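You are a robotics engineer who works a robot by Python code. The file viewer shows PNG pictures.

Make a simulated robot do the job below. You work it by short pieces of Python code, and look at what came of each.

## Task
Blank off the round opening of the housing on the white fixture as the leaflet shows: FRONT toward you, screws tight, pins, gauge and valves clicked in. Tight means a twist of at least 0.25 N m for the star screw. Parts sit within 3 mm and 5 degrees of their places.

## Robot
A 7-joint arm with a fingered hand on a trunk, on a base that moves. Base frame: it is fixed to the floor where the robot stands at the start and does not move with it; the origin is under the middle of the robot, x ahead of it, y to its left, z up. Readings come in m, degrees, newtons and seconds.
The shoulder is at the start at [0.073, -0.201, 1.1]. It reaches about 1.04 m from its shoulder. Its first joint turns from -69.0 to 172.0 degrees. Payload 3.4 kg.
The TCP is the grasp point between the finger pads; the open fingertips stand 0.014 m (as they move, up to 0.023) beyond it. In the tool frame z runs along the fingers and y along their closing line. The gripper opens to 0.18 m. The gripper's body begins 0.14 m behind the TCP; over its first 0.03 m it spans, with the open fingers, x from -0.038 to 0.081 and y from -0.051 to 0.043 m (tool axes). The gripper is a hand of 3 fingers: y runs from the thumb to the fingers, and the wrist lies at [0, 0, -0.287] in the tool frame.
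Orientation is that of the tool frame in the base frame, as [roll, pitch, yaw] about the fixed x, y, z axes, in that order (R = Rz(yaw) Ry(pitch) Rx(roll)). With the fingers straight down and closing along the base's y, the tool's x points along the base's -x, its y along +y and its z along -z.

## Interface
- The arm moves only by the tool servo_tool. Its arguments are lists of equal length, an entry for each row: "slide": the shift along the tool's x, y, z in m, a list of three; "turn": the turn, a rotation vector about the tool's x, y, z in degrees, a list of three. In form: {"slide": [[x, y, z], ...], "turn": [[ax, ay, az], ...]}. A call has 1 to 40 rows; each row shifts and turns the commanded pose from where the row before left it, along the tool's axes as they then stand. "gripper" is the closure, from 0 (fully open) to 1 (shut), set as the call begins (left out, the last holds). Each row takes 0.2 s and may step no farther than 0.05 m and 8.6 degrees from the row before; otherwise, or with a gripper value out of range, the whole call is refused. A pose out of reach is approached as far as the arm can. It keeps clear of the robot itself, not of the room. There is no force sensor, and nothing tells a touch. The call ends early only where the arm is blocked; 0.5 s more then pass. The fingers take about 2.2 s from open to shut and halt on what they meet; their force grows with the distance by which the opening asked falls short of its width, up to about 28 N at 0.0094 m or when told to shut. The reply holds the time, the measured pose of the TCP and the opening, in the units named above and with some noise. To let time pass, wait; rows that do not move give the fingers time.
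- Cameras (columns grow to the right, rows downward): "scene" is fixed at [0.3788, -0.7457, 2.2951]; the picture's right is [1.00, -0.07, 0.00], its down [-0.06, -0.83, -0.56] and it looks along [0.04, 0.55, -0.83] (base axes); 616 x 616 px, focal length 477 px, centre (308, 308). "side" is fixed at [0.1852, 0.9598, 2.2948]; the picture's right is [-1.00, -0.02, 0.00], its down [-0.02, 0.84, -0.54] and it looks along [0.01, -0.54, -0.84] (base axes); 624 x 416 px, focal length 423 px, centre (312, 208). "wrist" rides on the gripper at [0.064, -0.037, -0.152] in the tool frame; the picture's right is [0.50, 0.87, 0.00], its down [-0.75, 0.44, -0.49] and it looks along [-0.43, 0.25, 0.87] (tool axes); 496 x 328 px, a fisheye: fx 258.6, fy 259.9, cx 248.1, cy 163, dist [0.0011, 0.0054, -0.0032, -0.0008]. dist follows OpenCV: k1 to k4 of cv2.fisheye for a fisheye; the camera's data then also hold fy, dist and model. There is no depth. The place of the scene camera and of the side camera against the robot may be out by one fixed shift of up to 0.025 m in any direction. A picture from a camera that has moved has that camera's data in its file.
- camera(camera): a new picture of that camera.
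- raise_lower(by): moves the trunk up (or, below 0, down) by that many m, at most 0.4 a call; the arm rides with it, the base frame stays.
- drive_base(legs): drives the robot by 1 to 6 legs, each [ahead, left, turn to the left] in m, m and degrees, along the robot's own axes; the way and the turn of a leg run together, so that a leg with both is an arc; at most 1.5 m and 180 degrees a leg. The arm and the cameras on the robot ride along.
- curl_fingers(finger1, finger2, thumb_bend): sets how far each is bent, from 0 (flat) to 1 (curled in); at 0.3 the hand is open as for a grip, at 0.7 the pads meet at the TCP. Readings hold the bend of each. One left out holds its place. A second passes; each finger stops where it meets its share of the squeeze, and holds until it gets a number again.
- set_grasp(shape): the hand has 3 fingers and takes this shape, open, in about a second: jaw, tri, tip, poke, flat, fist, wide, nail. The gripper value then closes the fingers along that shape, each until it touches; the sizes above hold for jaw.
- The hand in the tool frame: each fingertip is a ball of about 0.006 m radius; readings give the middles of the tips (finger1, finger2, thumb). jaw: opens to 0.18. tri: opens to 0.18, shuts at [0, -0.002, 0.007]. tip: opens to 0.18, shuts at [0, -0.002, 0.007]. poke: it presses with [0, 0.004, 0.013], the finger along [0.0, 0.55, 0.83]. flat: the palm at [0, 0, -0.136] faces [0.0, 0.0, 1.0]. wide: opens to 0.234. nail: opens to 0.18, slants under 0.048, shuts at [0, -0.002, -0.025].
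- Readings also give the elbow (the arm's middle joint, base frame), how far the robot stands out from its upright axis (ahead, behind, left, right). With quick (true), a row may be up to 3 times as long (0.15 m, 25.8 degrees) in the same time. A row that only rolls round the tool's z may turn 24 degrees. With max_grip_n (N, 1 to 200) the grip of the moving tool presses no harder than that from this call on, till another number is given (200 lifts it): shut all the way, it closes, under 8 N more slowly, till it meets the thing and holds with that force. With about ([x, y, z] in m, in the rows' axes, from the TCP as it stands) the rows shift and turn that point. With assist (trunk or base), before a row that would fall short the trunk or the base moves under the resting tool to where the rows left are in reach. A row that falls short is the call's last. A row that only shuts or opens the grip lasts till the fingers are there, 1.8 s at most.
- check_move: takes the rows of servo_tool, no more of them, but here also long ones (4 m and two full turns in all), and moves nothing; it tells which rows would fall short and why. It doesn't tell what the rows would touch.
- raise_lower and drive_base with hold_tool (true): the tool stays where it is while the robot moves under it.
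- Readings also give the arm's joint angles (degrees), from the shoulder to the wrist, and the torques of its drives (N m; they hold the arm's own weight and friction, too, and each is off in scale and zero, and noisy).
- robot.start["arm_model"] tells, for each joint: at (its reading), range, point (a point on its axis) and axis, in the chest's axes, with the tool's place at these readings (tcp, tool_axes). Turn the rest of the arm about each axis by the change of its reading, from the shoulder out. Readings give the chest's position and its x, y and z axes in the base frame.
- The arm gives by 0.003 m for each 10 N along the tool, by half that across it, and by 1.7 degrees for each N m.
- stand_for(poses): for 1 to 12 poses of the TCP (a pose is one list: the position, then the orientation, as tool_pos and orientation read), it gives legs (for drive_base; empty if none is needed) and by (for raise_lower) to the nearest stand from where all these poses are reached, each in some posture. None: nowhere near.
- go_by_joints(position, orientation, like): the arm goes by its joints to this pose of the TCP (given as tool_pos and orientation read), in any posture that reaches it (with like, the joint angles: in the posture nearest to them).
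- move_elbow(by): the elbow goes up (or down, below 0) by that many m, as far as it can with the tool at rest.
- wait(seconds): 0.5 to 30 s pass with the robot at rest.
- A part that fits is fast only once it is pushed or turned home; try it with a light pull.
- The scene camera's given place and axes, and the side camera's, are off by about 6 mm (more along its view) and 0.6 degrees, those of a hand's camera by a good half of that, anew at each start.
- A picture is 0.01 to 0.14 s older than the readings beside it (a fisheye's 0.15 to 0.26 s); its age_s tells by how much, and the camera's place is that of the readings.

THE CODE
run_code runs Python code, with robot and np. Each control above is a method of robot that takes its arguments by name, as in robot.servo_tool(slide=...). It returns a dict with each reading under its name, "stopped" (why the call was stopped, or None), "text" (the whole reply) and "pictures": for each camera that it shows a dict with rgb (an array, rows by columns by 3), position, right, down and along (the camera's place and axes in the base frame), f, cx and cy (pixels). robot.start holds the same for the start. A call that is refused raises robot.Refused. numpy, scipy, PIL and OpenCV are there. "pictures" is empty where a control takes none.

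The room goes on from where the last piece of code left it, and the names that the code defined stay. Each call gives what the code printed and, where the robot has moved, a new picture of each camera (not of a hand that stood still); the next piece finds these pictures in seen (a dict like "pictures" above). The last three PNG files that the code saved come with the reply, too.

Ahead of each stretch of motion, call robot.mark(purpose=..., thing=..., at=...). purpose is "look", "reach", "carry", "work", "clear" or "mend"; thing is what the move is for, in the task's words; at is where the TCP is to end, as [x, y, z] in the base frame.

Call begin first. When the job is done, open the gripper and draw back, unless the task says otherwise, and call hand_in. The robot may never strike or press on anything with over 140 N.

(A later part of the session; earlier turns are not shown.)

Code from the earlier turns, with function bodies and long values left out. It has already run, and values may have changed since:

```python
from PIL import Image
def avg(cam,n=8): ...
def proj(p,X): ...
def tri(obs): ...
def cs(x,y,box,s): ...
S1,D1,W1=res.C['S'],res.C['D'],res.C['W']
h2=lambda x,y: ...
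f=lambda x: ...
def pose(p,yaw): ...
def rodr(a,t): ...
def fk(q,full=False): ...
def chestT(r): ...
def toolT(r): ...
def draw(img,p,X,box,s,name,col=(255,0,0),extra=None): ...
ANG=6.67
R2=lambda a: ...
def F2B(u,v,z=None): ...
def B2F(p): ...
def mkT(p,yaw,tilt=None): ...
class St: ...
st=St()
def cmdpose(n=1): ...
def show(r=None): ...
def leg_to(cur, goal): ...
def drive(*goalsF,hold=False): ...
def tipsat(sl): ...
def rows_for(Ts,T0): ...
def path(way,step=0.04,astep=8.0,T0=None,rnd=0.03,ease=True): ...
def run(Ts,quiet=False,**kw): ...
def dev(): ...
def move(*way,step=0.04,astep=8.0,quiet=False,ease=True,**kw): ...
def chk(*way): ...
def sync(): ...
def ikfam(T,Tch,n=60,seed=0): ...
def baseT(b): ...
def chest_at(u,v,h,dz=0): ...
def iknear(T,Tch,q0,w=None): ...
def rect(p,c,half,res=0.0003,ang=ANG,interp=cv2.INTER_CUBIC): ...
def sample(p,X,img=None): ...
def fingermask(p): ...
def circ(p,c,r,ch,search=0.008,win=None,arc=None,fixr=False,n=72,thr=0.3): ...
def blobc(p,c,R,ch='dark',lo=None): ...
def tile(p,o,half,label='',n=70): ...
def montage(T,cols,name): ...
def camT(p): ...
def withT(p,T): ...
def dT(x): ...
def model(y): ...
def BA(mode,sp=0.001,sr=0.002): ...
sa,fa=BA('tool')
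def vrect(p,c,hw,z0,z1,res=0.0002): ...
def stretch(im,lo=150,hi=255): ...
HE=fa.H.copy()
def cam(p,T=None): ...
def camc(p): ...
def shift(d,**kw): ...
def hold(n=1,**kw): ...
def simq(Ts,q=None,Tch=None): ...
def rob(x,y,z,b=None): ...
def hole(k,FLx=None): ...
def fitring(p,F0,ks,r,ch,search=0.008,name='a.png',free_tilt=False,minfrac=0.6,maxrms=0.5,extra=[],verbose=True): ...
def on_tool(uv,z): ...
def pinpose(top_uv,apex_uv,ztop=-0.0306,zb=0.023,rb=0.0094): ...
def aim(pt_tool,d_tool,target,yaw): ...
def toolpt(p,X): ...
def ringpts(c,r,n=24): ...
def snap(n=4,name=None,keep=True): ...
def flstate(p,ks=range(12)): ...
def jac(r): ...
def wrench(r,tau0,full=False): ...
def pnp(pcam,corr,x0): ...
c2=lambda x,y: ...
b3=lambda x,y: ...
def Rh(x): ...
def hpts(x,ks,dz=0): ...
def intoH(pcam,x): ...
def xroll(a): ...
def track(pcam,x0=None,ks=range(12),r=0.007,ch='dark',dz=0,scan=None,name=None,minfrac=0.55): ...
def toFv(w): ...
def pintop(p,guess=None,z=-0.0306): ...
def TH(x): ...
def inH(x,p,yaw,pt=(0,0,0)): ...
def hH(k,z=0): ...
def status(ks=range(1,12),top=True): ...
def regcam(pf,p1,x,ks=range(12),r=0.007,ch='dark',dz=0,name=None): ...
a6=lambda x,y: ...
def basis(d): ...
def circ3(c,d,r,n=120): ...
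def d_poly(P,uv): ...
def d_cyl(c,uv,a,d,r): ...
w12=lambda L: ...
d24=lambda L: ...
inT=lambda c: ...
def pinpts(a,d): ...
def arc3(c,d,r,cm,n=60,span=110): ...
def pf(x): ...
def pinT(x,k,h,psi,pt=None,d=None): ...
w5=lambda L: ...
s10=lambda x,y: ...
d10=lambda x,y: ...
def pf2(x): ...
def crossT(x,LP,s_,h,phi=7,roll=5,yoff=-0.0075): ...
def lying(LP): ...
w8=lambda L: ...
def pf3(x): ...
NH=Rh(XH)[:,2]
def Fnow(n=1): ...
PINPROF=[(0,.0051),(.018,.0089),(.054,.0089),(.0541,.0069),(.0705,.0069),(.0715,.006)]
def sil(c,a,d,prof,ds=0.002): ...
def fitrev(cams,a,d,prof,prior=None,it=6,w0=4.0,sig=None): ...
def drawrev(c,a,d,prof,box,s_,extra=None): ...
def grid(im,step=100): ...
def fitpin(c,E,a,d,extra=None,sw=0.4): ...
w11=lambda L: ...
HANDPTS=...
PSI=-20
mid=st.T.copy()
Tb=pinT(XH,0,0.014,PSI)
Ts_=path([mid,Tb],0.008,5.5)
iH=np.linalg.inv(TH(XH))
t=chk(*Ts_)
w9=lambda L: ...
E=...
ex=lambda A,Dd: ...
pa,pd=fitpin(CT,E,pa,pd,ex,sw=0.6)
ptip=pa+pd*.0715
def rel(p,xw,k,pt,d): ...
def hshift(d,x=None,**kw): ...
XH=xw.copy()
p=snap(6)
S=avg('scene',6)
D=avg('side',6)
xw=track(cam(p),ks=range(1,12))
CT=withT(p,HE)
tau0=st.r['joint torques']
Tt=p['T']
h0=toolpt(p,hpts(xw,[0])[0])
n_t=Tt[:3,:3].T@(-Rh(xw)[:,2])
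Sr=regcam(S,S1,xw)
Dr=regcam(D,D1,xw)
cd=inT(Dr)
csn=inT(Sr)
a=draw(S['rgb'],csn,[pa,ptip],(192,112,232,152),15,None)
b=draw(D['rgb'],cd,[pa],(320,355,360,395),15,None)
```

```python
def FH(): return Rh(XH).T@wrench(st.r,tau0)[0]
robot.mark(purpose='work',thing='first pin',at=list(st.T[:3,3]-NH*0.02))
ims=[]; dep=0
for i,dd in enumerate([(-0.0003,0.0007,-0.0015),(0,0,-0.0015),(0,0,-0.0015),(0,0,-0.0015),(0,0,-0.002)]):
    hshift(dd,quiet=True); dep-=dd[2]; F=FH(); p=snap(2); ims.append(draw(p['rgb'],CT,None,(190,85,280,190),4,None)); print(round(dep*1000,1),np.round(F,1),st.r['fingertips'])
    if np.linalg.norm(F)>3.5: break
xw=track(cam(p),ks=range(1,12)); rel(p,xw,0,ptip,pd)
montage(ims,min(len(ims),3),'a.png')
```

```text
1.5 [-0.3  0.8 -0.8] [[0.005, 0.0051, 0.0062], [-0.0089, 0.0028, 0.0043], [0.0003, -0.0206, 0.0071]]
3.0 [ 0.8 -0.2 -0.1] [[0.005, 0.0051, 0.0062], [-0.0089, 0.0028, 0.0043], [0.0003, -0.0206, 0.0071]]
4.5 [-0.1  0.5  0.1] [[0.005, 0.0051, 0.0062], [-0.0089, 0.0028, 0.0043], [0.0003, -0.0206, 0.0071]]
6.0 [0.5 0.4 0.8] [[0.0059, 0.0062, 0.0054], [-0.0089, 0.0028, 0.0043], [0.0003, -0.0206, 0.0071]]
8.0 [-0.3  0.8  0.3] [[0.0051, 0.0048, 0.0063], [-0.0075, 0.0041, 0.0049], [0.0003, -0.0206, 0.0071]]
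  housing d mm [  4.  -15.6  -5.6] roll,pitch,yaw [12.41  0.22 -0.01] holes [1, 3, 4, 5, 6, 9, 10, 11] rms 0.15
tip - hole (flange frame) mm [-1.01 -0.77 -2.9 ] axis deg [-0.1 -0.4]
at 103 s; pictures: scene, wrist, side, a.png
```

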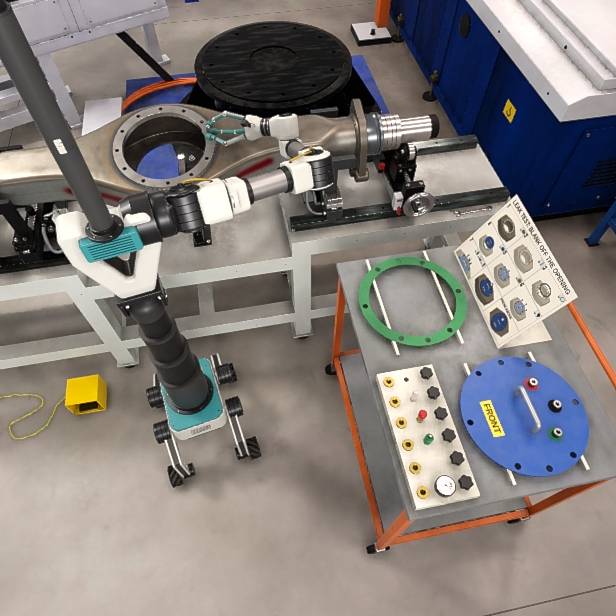

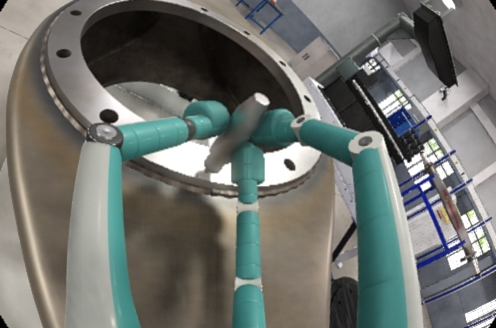

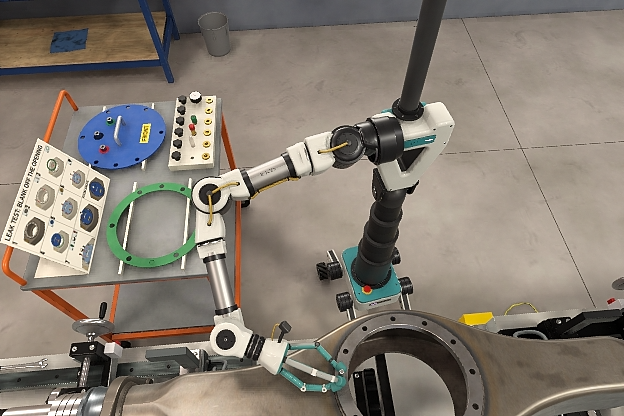

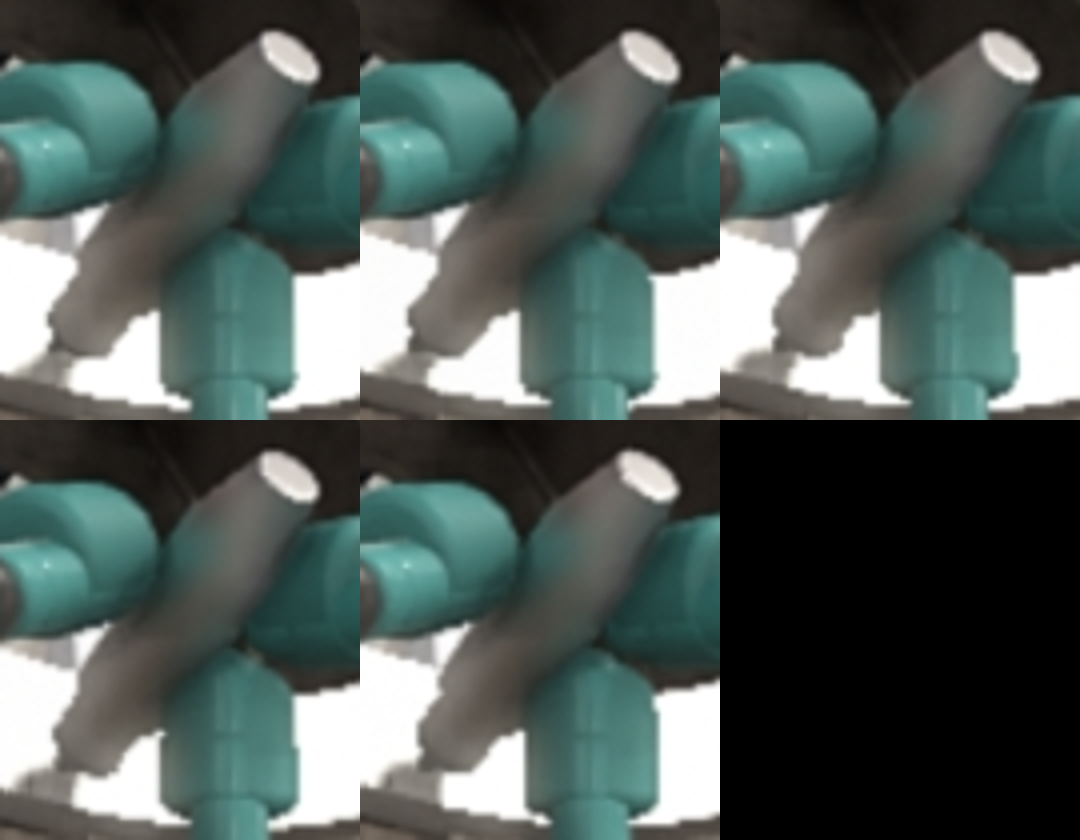

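```python
ims=[]
for i,dd in enumerate([(0.0003,0.0002,-0.004),(0,0,-0.003),(0,0,-0.003),(0,0,-0.002),(0,0,-0.002),(0,0,-0.002)]):
    hshift(dd,quiet=True,step=0.003); dep-=dd[2]; F=FH(); p=snap(2); ims.append(draw(p['rgb'],CT,None,(190,85,280,190),4,None)); print(round(dep*1000,1),np.round(F,1),st.r['fingertips'])
    if np.linalg.norm(F)>4: break
xw=track(cam(p),ks=range(1,12)); rel(p,xw,0,ptip,pd)
montage(ims,min(len(ims),3),'a.png')
```

```text
12.0 [-0.5  0.8  3.4] [[0.0057, 0.005, 0.0069], [-0.0077, 0.0036, 0.0044], [0.0003, -0.0206, 0.0071]]
15.0 [-1.   0.4  2.4] [[0.0057, 0.005, 0.0069], [-0.0077, 0.0036, 0.0044], [0.0003, -0.0206, 0.0071]]
18.0 [-0.5 -0.8  5.6] [[0.0057, 0.005, 0.0069], [-0.0089, 0.004, 0.0055], [0.0003, -0.0206, 0.0071]]
  housing d mm [  3.7 -15.4  -5.8] roll,pitch,yaw [12.46  0.11 -0.03] holes [1, 3, 4, 5, 10, 11] rms 0.11
tip - hole (flange frame) mm [ -0.48  -0.7  -12.97] axis deg [-0.3 -0.4]
at 105 s; pictures: scene, wrist, side, a.png
```

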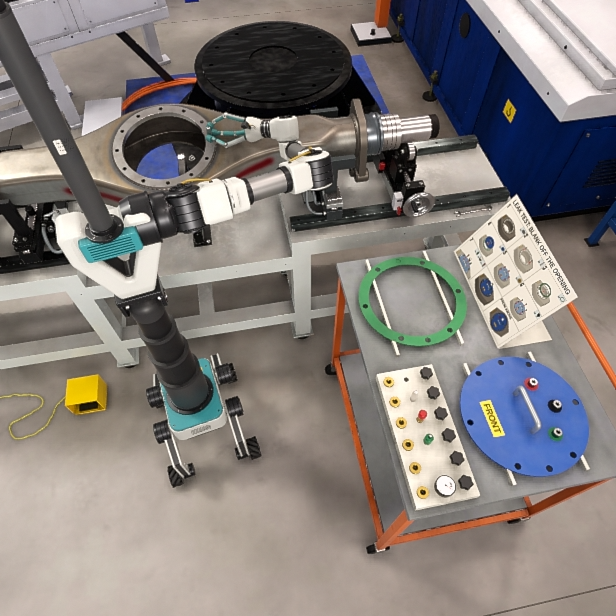

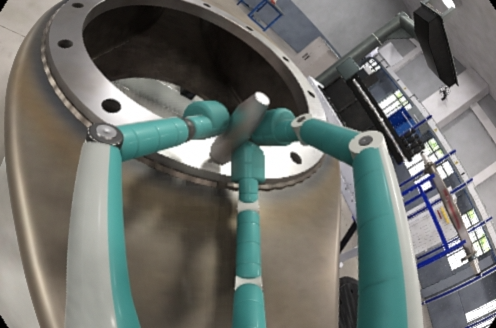

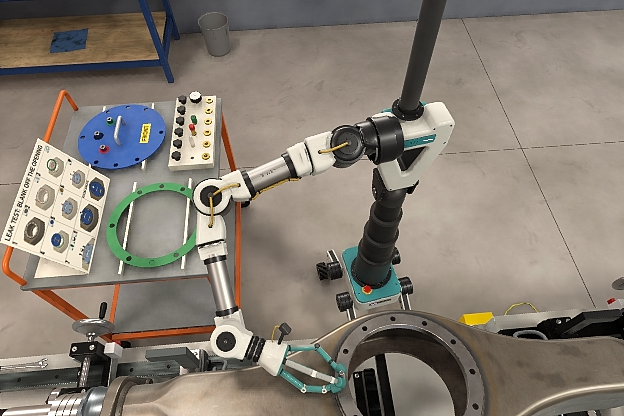

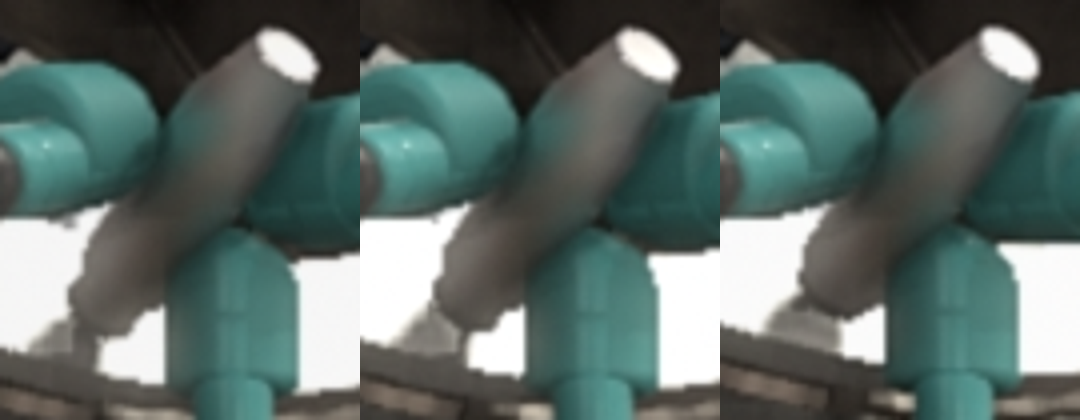

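```python
ims=[]
for i in range(4):
    hshift((0,0,-0.002),quiet=True); dep+=0.002; F=FH(); p=snap(2); ims.append(draw(p['rgb'],CT,None,(190,85,280,190),4,None)); print(round(dep*1000,1),np.round(F,1),st.r['fingertips'],st.r['joint torques'])
    xw=track(cam(p),ks=range(1,12)); t_,_=rel(p,xw,0,ptip,pd)
    if np.linalg.norm(F)>11 or t_[2]<-0.019: break
montage(ims,min(len(ims),4),'a.png')
```

```text
20.0 [-0.1 -1.5  8.4] [[0.0066, 0.0051, 0.0051], [-0.0073, 0.0041, 0.0051], [0.0003, -0.0206, 0.0071]] [8.78, 14.22, 6.91, -1.3, -0.56, -1.35, 0.02]
  housing d mm [  3.7 -15.2  -6.6] roll,pitch,yaw [12.47  0.02 -0.08] holes [1, 3, 4, 5, 10, 11] rms 0.07
tip - hole (flange frame) mm [ -0.56  -0.65 -14.35] axis deg [-0.3 -0.4]
22.0 [-0.5 -2.1  9.5] [[0.0066, 0.0051, 0.0051], [-0.0073, 0.0041, 0.0051], [0.0003, -0.0206, 0.0071]] [7.86, 13.85, 6.34, -2.0, -0.6, -1.68, -0.01]
  housing d mm [  3.9 -15.   -8.3] roll,pitch,yaw [12.47 -0.   -0.08] holes [1, 3, 4, 5, 10, 11] rms 0.12
tip - hole (flange frame) mm [ -0.79  -0.43 -14.72] axis deg [-0.4 -0.4]
24.0 [-0.3 -2.1 10.7] [[0.0066, 0.0051, 0.0051], [-0.0073, 0.0041, 0.0051], [0.0003, -0.0206, 0.0071]] [7.24, 14.08, 5.92, -1.82, -0.83, -1.89, -0.08]
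  housing d mm [  3.8 -14.7  -9.9] roll,pitch,yaw [12.47 -0.06 -0.12] holes [1, 3, 4, 5, 10, 11] rms 0.12
tip - hole (flange frame) mm [ -0.78  -0.33 -15.22] axis deg [-0.4 -0.4]
26.0 [-0.6 -1.6  8.8] [[0.0066, 0.0051, 0.0051], [-0.0073, 0.0041, 0.0051], [0.0003, -0.0206, 0.0071]] [8.13, 14.31, 6.68, -1.67, -0.55, -1.52, -0.13]
  housing d mm [  3.7 -15.   -8.3] roll,pitch,yaw [12.42 -0.03 -0.01] holes [1, 3, 4, 5, 10, 11] rms 0.1
tip - hole (flange frame) mm [ -0.64  -0.63 -18.78] axis deg [-0.4 -0.4]
at 107 s; pictures: scene, wrist, side, a.png
```

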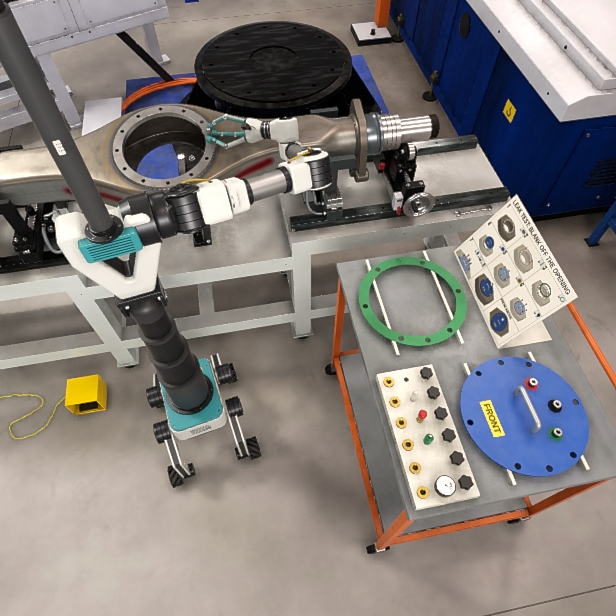

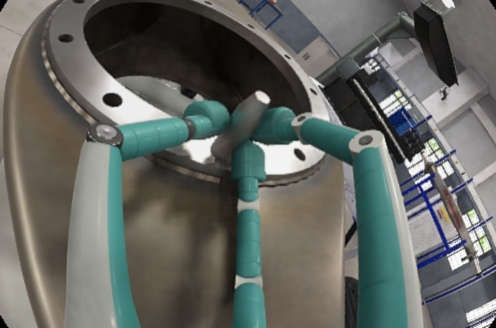

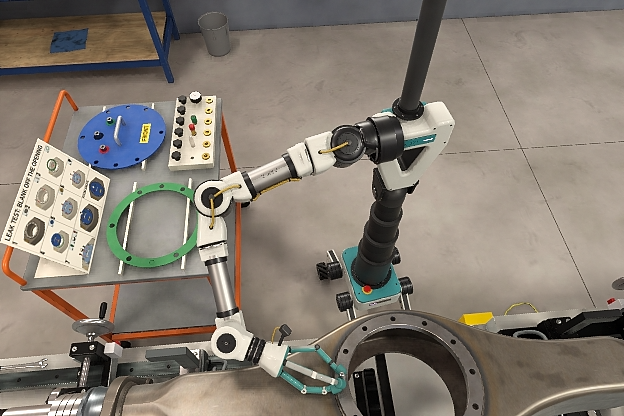

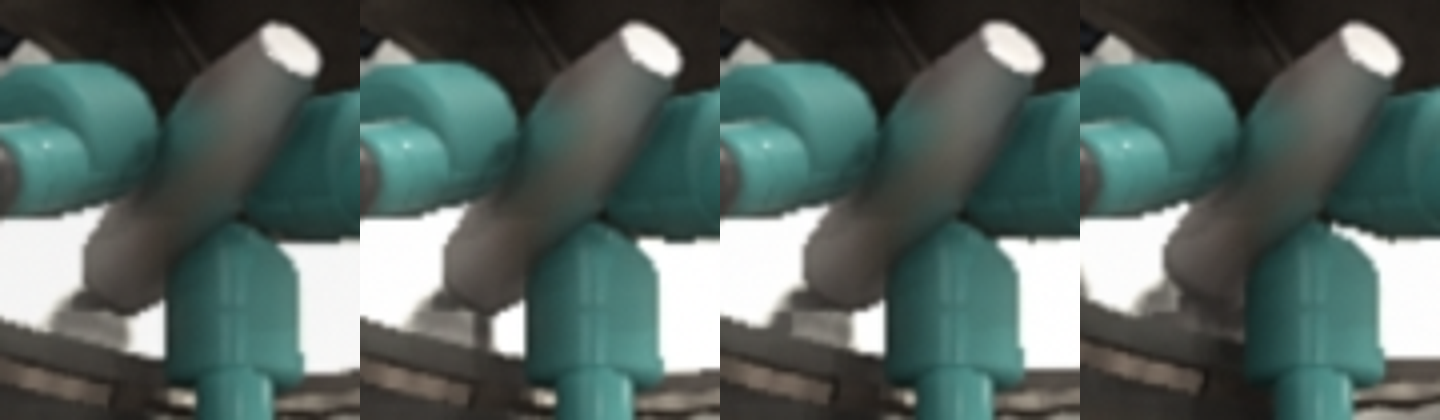

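```python
hshift((0,0,0.012),quiet=True,step=0.004); F=FH(); p=snap(3); print(np.round(F,1),st.r['fingertips'])
xw=track(cam(p),ks=range(1,12)); t_,_=rel(p,xw,0,ptip,pd)
q=intoH(cam(p),xw); draw(p['rgb'],q,sil(q,hH(0,0.054),np.array([0,0,-1.]),PINPROF[:3])[0],(190,85,280,190),7,'a.png');
```

```text
[-1.5  2.5 -8.8] [[0.004, 0.005, 0.0062], [-0.0101, 0.0029, 0.0061], [0.0003, -0.0206, 0.0071]]
  housing d mm [  3.4 -18.5   0.7] roll,pitch,yaw [12.59  0.47  0.03] holes [1, 3, 4, 5, 10, 11] rms 0.08
tip - hole (flange frame) mm [  0.25   0.71 -14.84] axis deg [ 0.1 -0.6]
at 109 s; pictures: scene, wrist, side, a.png
```

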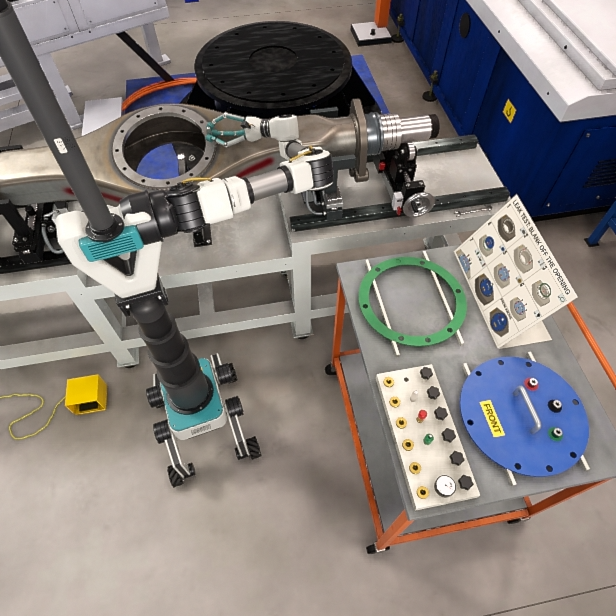

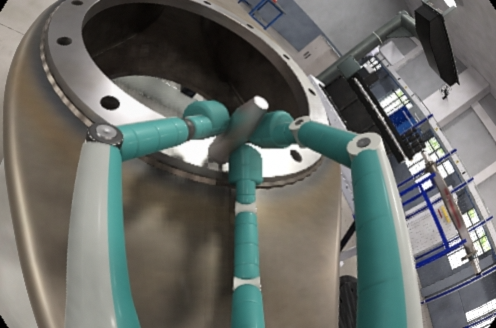

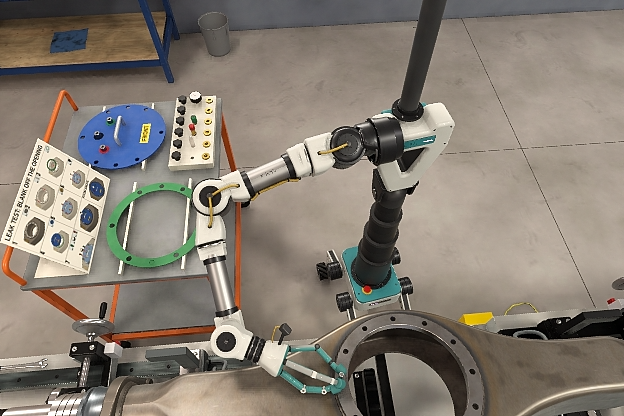

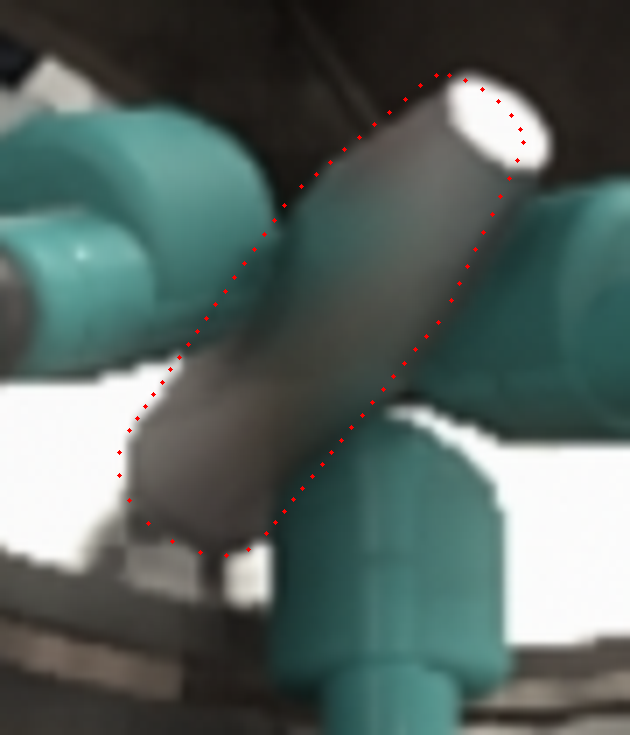

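```python
robot.mark(purpose='clear',thing='first pin',at=list(st.T[:3,3]+NH*0.07))
hold(2,gripper=0.815); print(st.r['fingertips'],np.round(FH(),1))
T1=st.T.copy(); T1[:3,3]+=NH*0.008-st.T[:3,2]*0.012-st.T[:3,1]*0.001
T2=T1.copy(); T2[:3,3]+=NH*0.035-st.T[:3,2]*0.025
T3=mkT(rob(0.50,-0.36,1.27),-30)
Ts_=path([T1],0.007)+path([T2,T3],0.025,8.4,T0=T1); print(np.round(simq(Ts_),2)[[3,8,12,-1]]); t=chk(*Ts_); print(B2F(T3[:3,3]),len(Ts_))
iH=np.linalg.inv(TH(XH)); print([np.round((iH@T)[:3,3],3) for T in Ts_[::2]])
```

```text
t 110.4 pos [0.1181, 0.7404, 1.1982] ori [129.1, -71.3, -143.9] w 0.0291 q [59.4, 85.4, -85.9, 86.7, 3.2, 54.5, 140.8] base [-0.0866, 0.0787, 106.3] stop None
  meas-cmd mm [-0.38 -0.92  1.58  0.01 -0.3  -0.12]
[[0.0093, 0.0075, 0.0066], [-0.0154, 0.0061, 0.0059], [-0.0004, -0.0226, 0.0074]] [-0.2  0.7  0.5]
[[ 59.96  87.64 -85.44  86.87   2.82  56.75 142.1    0.     0.47  -0.49   1.37]
 [ 68.91  79.82 -81.03  68.9  -17.17  82.87 136.75   0.     0.45  -0.44   1.36]
 [ 80.99  68.67 -81.12  55.57 -37.63 102.94 118.96   0.     0.42  -0.37   1.37]
 [102.46  64.46 -82.12  88.75 -85.07 109.02  71.57   0.     0.4   -0.35   1.44]]
every row is in reach
fingertips at the last pose, as now bent (base frame): [[0.121, 0.649, 1.264], [0.101, 0.662, 1.264], [0.129, 0.68, 1.263]]
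[ 0.1734 -0.097   1.27  ] 25
[array([0.181, 0.005, 0.038]), array([0.188, 0.002, 0.045]), array([ 0.204, -0.004,  0.075]), array([ 0.207, -0.01 ,  0.09 ]), array([ 0.202, -0.016,  0.094]), array([ 0.198, -0.021,  0.097]), array([ 0.193, -0.026,  0.101]), array([ 0.189, -0.032,  0.105]), array([ 0.184, -0.037,  0.109]), array([ 0.18 , -0.042,  0.113]), array([ 0.175, -0.048,  0.117]), array([ 0.171, -0.053,  0.12 ]), array([ 0.167, -0.057,  0.123])]
at 110 s; pictures: scene, wrist, side
```

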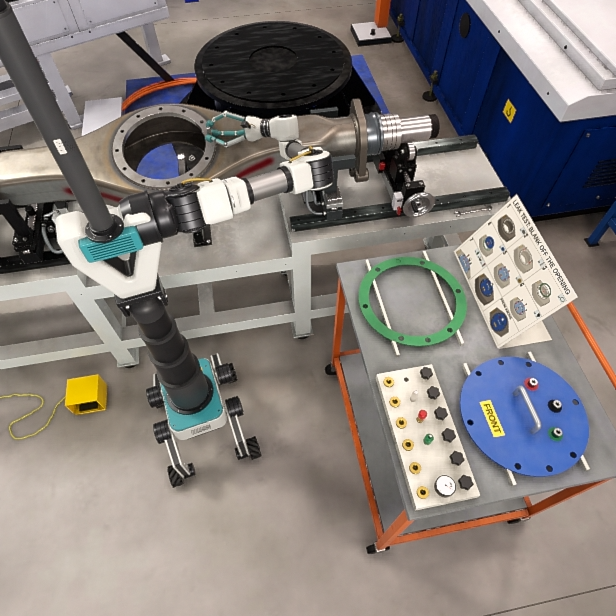

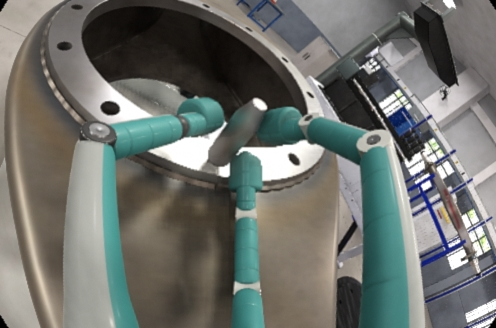

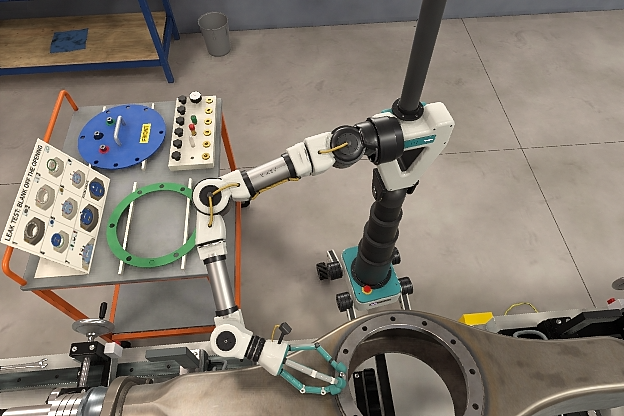

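```python
run(Ts_); p=snap(4); xw=track(cam(p),ks=range(1,12),scan=np.arange(5,20,.5)); draw(p['rgb'],cam(p),None,(0,0,496,328),2,'b.png')
TR={k:v.copy() for k,v in fa.M.items()}
P2=TR['p2'].copy()
robot.mark(purpose='reach',thing='second pin',at=[P2[0],P2[1],0.958])
drive((0.08,-0.88,10)); print(sync()); show()
move(mkT([P2[0],P2[1],1.02],-120),gripper=0.79,max_grip_n=200)
p=snap(4,name='pin2 above'); draw(p['rgb'],cam(p),np.array(list(TR.values())),(0,0,496,328),3,'a.png');
```

```text
t 116.6 pos [0.1153, 0.6594, 1.2707] ori [-180.0, 0.1, -30.2] w 0.0316 q [104.4, 63.7, -83.8, 89.2, -84.0, 109.1, 73.4] base [-0.0865, 0.0787, 106.3] stop None
  meas-cmd mm [-3.3  -0.24  0.7   0.05  0.09 -0.2 ]
  housing d mm [  2.6 -16.8  -1.4] roll,pitch,yaw [12.58  0.    0.08] holes [5, 6, 7, 8, 9, 10, 11] rms 0.02
base F [ 0.0775 -0.8755] 10.53 None
[-0.58 -0.02 -0.06  0.11 -0.02 -0.07]
t 121.2 pos [0.6973, -0.3171, 1.2694] ori [-180.0, 0.1, -119.3] w 0.0316 q [104.3, 63.7, -83.8, 89.2, -84.0, 109.0, 73.4] base [0.1138, -0.1248, 17.2] stop None
t 124.2 pos [0.7152, -0.2257, 1.0205] ori [179.7, -0.3, -119.6] w 0.0364 q [82.6, 54.4, -91.0, 88.4, -94.3, 83.2, 81.4] base [0.1138, -0.1248, 17.2] stop None
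  meas-cmd mm [ 1.24  0.91  0.5  -0.11  0.41  0.4 ]
at 124 s; pictures: scene, wrist, side, b.png, a.png
```

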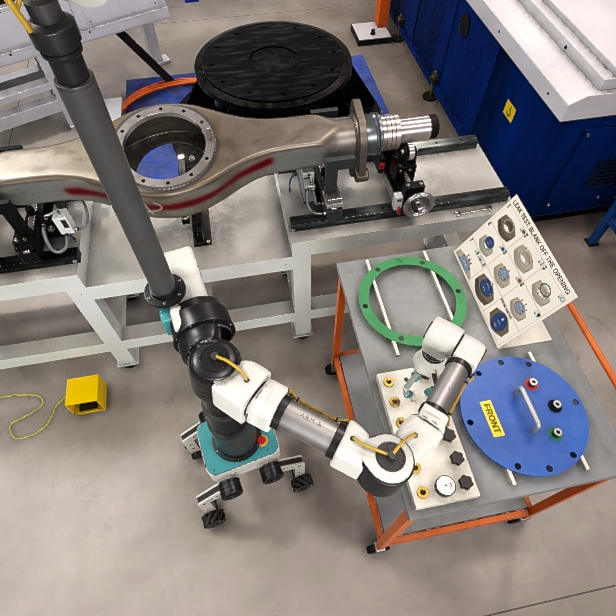

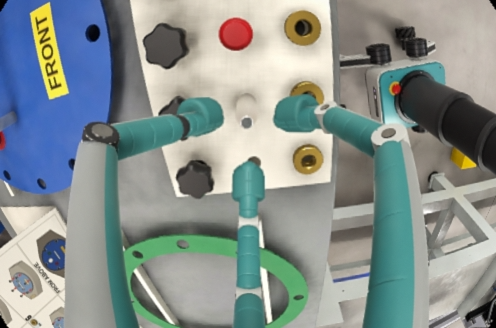

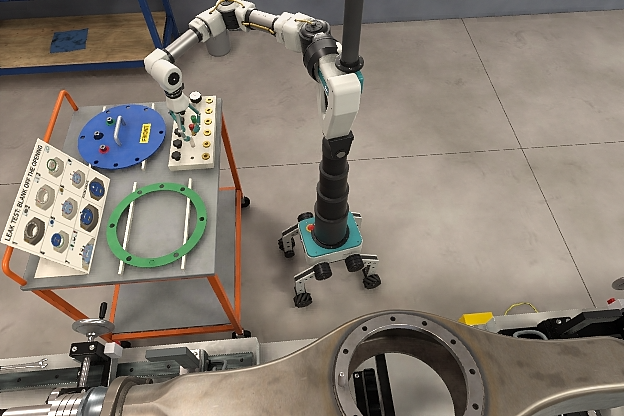

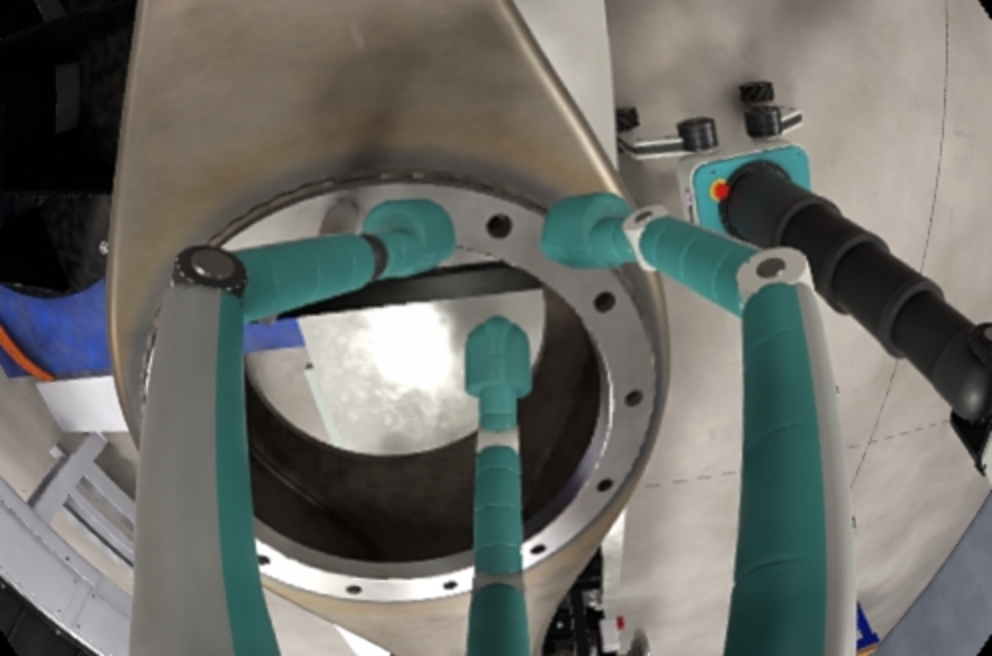

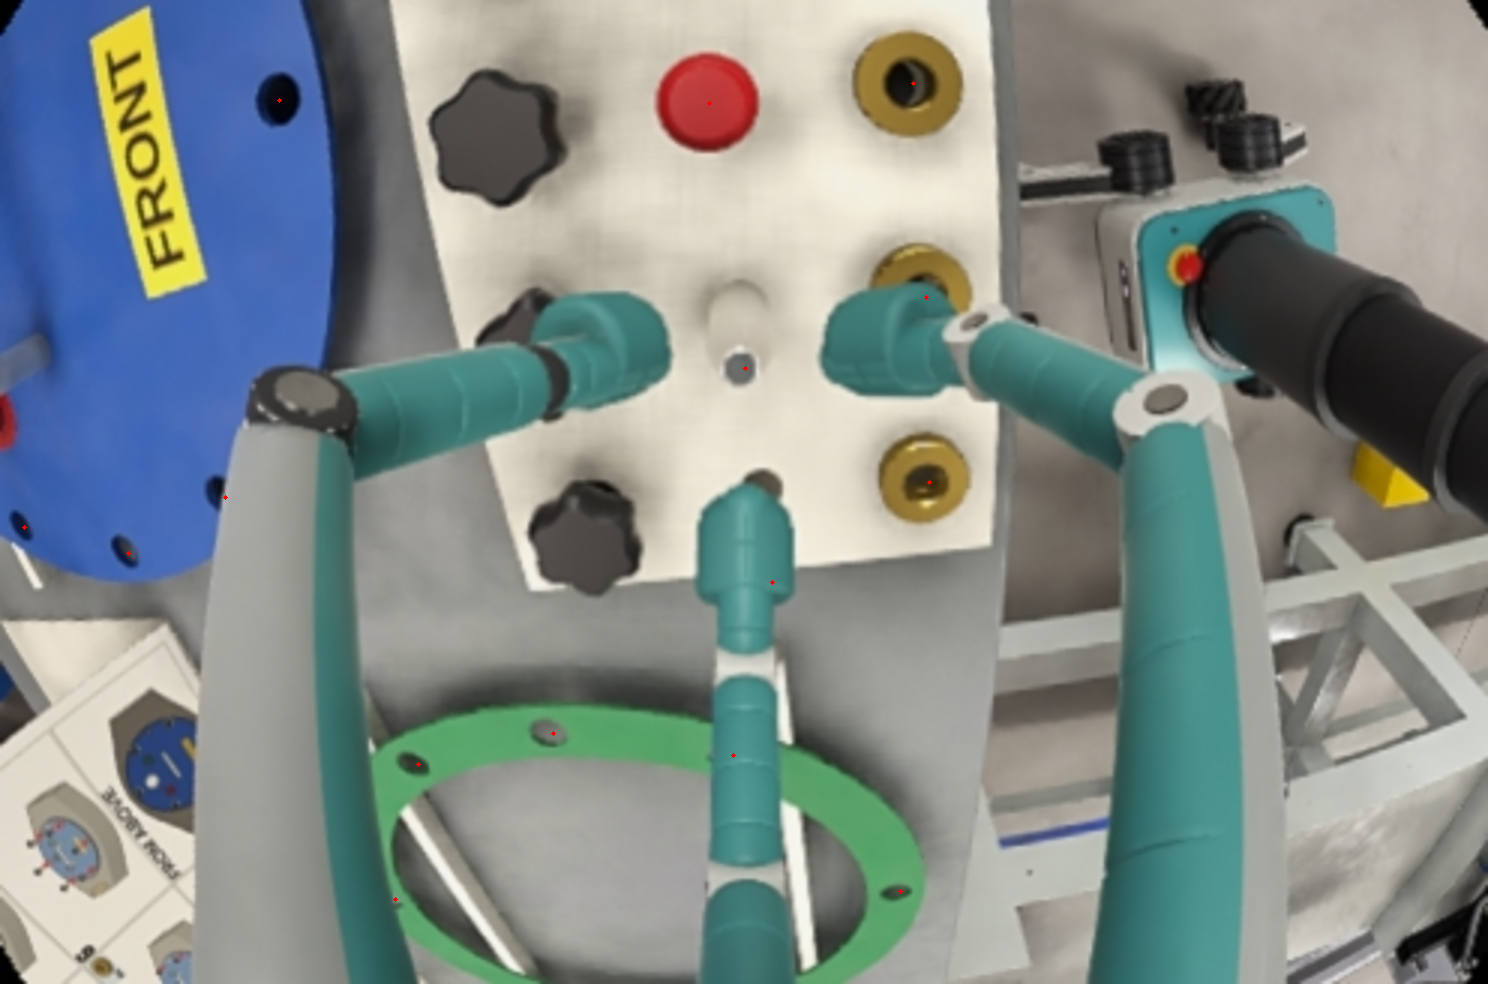

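```python
def snap(n=4,name=None,keep=True):
    p=avg('wrist',n); p['Tm']=toolT(st.r); p['Tc']=st.T.copy(); T=st.T.copy(); T[:3,:3]=p['Tm'][:3,:3]; p['T']=T
    p['rd']={k:v for k,v in st.r.items() if k not in('pictures','text')}; p['name']=name
    if keep: st.views.append(p)
    st.p=p; return p
p=snap(4); o=circ(cam(p),P2,0.0041,'dark',0.004,thr=0.1,win=0.001); print(o['c'],o['r'],o['rms'])
move(mkT([o['c'][0],o['c'][1],0.957],-120),step=0.02,gripper=0.83)
p=snap(4); st.ptop=(248.4,163); o=pintop(p,z=-(0.9886-0.957)); print(o['c']*1000,o['uv'])
a=draw(p['rgb'],CT,None,(188,90,308,210),5,None)
e=p['T'][:3,:3]@np.r_[o['c'][:2],0]
if np.linalg.norm(e)>0.0008: shift([e[0],e[1],0])
hold(1,gripper=1.0,max_grip_n=13); print(st.r['fingertips'])
p=snap(4); o=pintop(p,z=-0.0316); print(o['c']*1000); b=draw(p['rgb'],CT,None,(188,90,308,210),5,None)
Image.fromarray(np.hstack([a,b])).save('a.png')
```

```text
[ 0.7151 -0.2266  0.9892] 0.004098815409155967 0.2173166310356696
t 126.0 pos [0.7171, -0.2247, 0.9578] ori [179.7, -0.3, -119.6] w 0.0303 q [78.5, 52.7, -93.9, 85.1, -96.2, 76.8, 80.5] base [0.1138, -0.1247, 17.2] stop None
  meas-cmd mm [ 2.    1.91  0.8  -0.11  0.41  0.4 ]
[  1.4353   0.8272 -31.6   ] [250.9935 162.5197]
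t 127.1 pos [0.7145, -0.2267, 0.9584] ori [179.7, -0.3, -119.6] w 0.0303 q [78.5, 53.1, -93.9, 85.5, -96.2, 76.7, 80.5] base [0.1138, -0.1248, 17.2] stop None
  meas-cmd mm [ 0.83  0.75  1.4  -0.11  0.41  0.4 ]
t 128.3 pos [0.7146, -0.2272, 0.958] ori [179.7, -0.3, -119.6] w 0.0136 q [78.5, 53.1, -93.9, 85.6, -96.3, 76.7, 80.5] base [0.1137, -0.1248, 17.2] stop None
  meas-cmd mm [ 0.93  0.25  1.   -0.11  0.41  0.4 ]
[[0.0112, 0.0061, 0.007], [-0.0123, 0.0072, 0.0076], [0.0005, -0.0121, 0.0072]]
[ -1.0403   1.2368 -31.6   ]
at 128 s; pictures: scene, wrist, side, a.png
```

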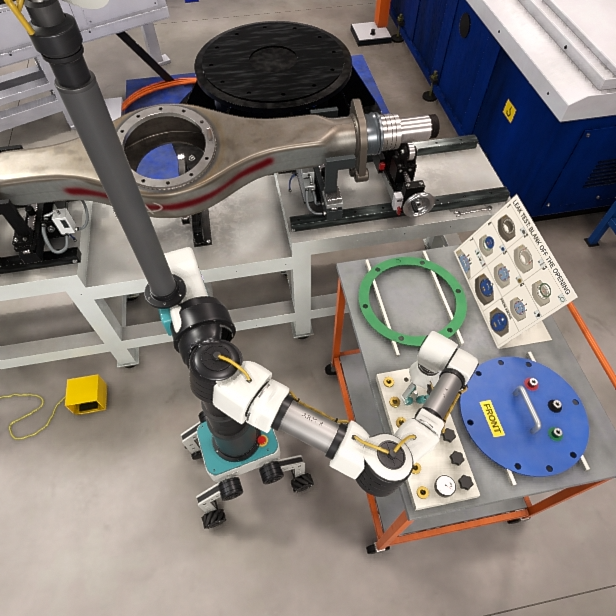

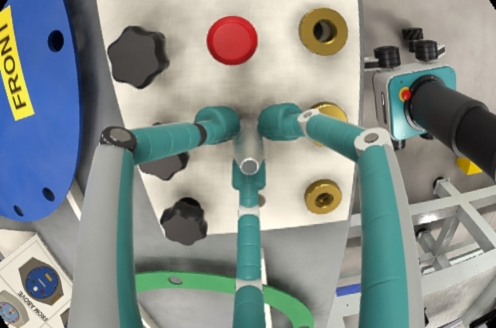

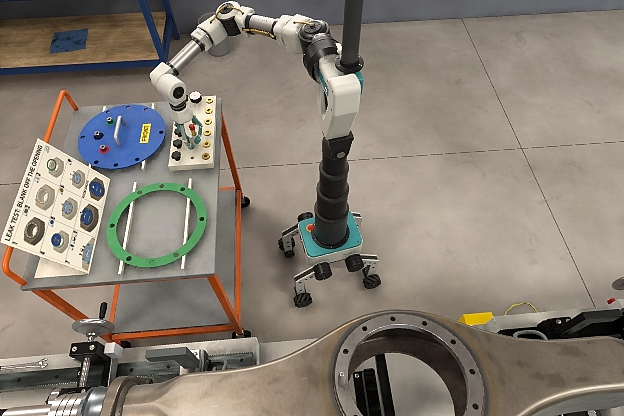

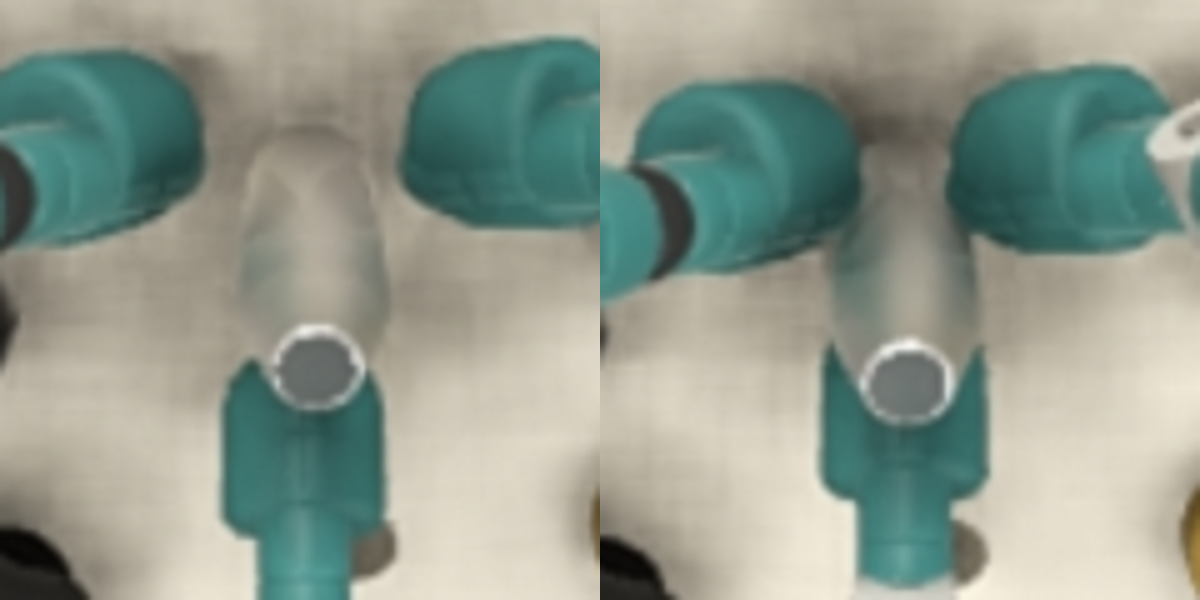

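```python
XH=xroll(12.52); XH[0]+=0.0008; NH=Rh(XH)[:,2]
def carry_pose(Tt,g):
    gb=np.r_[F2B(g[0],g[1]),g[2]+ANG]; return baseT(st.r['robot x, y, heading'])@np.linalg.inv(baseT(gb))@Tt
def sweep(Tc,goals,n=12,pt=(0,0,0.04)):
    cur=np.array(st.r['robot x, y, heading']); Tr=np.linalg.inv(baseT(cur))@Tc; out=[]
    for u,v,h in goals:
        g=np.r_[F2B(u,v),h+ANG]; lg=leg_to(cur,g)
        for a in np.linspace(0,1,n+1)[1:]:
            t=np.radians(lg[2])*a; V=np.eye(2)*a if abs(t)<1e-6 else np.array([[np.sin(t),-(1-np.cos(t))],[1-np.cos(t),np.sin(t)]])/np.radians(lg[2])
            b=np.r_[cur[:2]+R2(cur[2])@V@lg[:2],cur[2]+lg[2]*a]; cor=np.array([B2F(b[:2]+R2(b[2])@c) for c in [(.265,.255),(.265,-.255),(-.27,.255),(-.27,-.255)]])
            out.append(np.r_[B2F((baseT(b)@Tr@np.r_[pt,1])[:3]),cor[:,1].max(),cor[:,0].max(),cor[:,0].min()])
        cur=g
    return np.array(out)
G=(-0.17,-0.63,103)
Tt=inH(XH,hH(6,0.125),-45); Tc=carry_pose(Tt,G); print(np.round(sweep(Tc,[G]),3))
T1=st.T.copy(); T1[2,3]+=0.04
Ts_=path([T1],0.012)+path([Tc],0.045,8,T0=T1); print(np.round(simq(Ts_),2)[-1]); t=chk(*Ts_); assert 'every row' in t
robot.mark(purpose='carry',thing='second pin',at=list(inH(XH,hH(6,0.022),-45)[:3,3]))
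run(Ts_); print(st.r['fingertips'])
```

```text
[[ 0.671 -0.795  1.247 -0.518  0.407 -0.26 ]
 [ 0.654 -0.684  1.247 -0.466  0.42  -0.284]
 [ 0.621 -0.576  1.247 -0.421  0.422 -0.306]
 [ 0.575 -0.473  1.247 -0.385  0.413 -0.326]
 [ 0.515 -0.378  1.247 -0.357  0.394 -0.342]
 [ 0.442 -0.292  1.247 -0.339  0.365 -0.355]
 [ 0.359 -0.216  1.247 -0.33   0.326 -0.365]
 [ 0.266 -0.151  1.247 -0.331  0.278 -0.371]
 [ 0.166 -0.1    1.247 -0.341  0.223 -0.373]
 [ 0.06  -0.063  1.247 -0.362  0.16  -0.372]
 [-0.051 -0.04   1.247 -0.344  0.141 -0.416]
 [-0.163 -0.033  1.247 -0.314  0.139 -0.478]]
[105.69  38.58 -83.71  89.66 -89.58 100.8  108.94   0.     0.48  -1.22   1.48]
every row is in reach
fingertips at the last pose, as now bent (base frame): [[0.692, -0.093, 1.277], [0.706, -0.075, 1.28], [0.712, -0.096, 1.281]]
t 131.8 pos [0.7019, -0.0884, 1.288] ori [-171.1, 8.8, -130.1] w 0.013 q [105.2, 38.6, -83.1, 89.7, -89.6, 100.9, 108.9] base [0.1138, -0.1248, 17.2] stop None
  meas-cmd mm [0.48 0.03 1.57 0.   0.03 0.01]
[[0.0111, 0.0075, 0.0069], [-0.0123, 0.0072, 0.0076], [0.0001, -0.0108, 0.0072]]
at 132 s; pictures: scene, wrist, side
```

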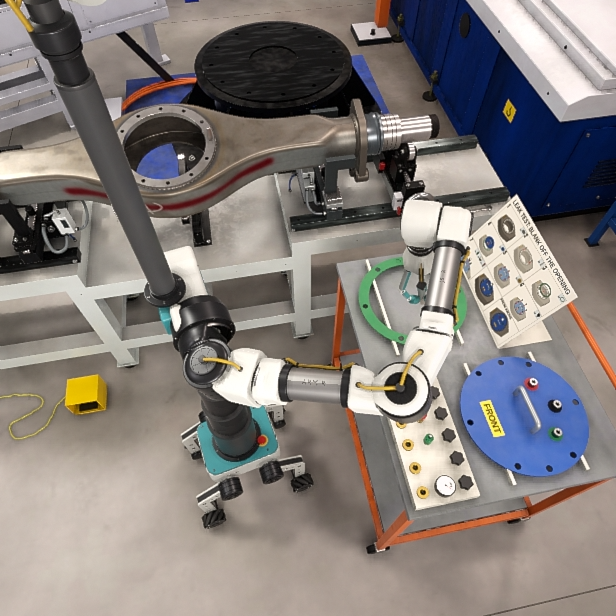

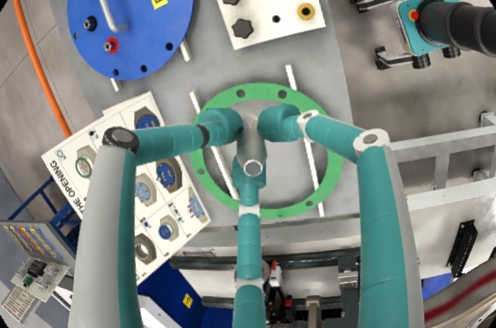

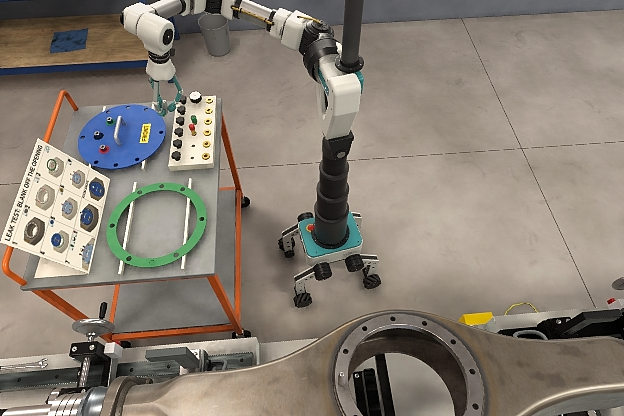

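```python
snap(4,name='over gasket')
drive(G); print(sync())
p=snap(4); xw=track(cam(p),ks=range(1,12),scan=np.arange(5,20,.5)); XH=xw.copy()
o=pintop(p,z=-0.0316); print(o['c']*1000)
move(inH(XH,hH(6,0.012),-45,(0,0,0.04)),step=0.025)
p=snap(6); xw=track(cam(p),ks=[1,2,3,4,5,7,8,9,10,11]); o=pintop(p,z=-0.0316); print(o['c']*1000,st.r['fingertips']); CT=withT(p,HE)
h0=toolpt(p,hpts(xw,[6])[0]); n_t=p['T'][:3,:3].T@(-Rh(xw)[:,2]); print(h0*1000,n_t)
im=draw(p['rgb'],CT,None,(218,85,288,185),10,None); Image.fromarray(grid(np.hstack([draw(p['rgb'],CT,circ3(h0,n_t,.007,24),(218,85,288,185),10,None),stretch(im,30,190)]))).save('a.png')
```

```text
base F [-0.175  -0.6343] 104.63 None
[ 1.7   1.06 -0.87 -0.04  0.13  0.06]
  housing d mm [  0.6 -16.7  -1.7] roll,pitch,yaw [12.44  0.01  0.01] holes [4, 5, 6, 7] rms 0.03
[ -1.5614   2.6099 -31.6   ]
t 137.7 pos [-0.2258, 0.6927, 1.2148] ori [-171.4, 8.8, -37.6] w 0.0129 q [99.1, 41.5, -85.3, 90.5, -94.3, 95.1, 108.0] base [-0.1651, 0.0855, 111.3] stop None
  meas-cmd mm [ 0.47  0.68 -0.57 -0.19  0.18  0.08]
  housing d mm [  1.3 -17.2  -2.7] roll,pitch,yaw [12.43  0.08  0.02] holes [3, 4, 5, 7] rms 0.03
[ -1.5325   2.6196 -31.6   ] [[0.0104, 0.0071, 0.0073], [-0.0119, 0.0079, 0.0064], [0.0001, -0.0108, 0.0072]]
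[ 1.0479 -0.1016 52.6569] [-0.0001 -0.0036  1.    ]
at 138 s; pictures: scene, wrist, side, a.png
```

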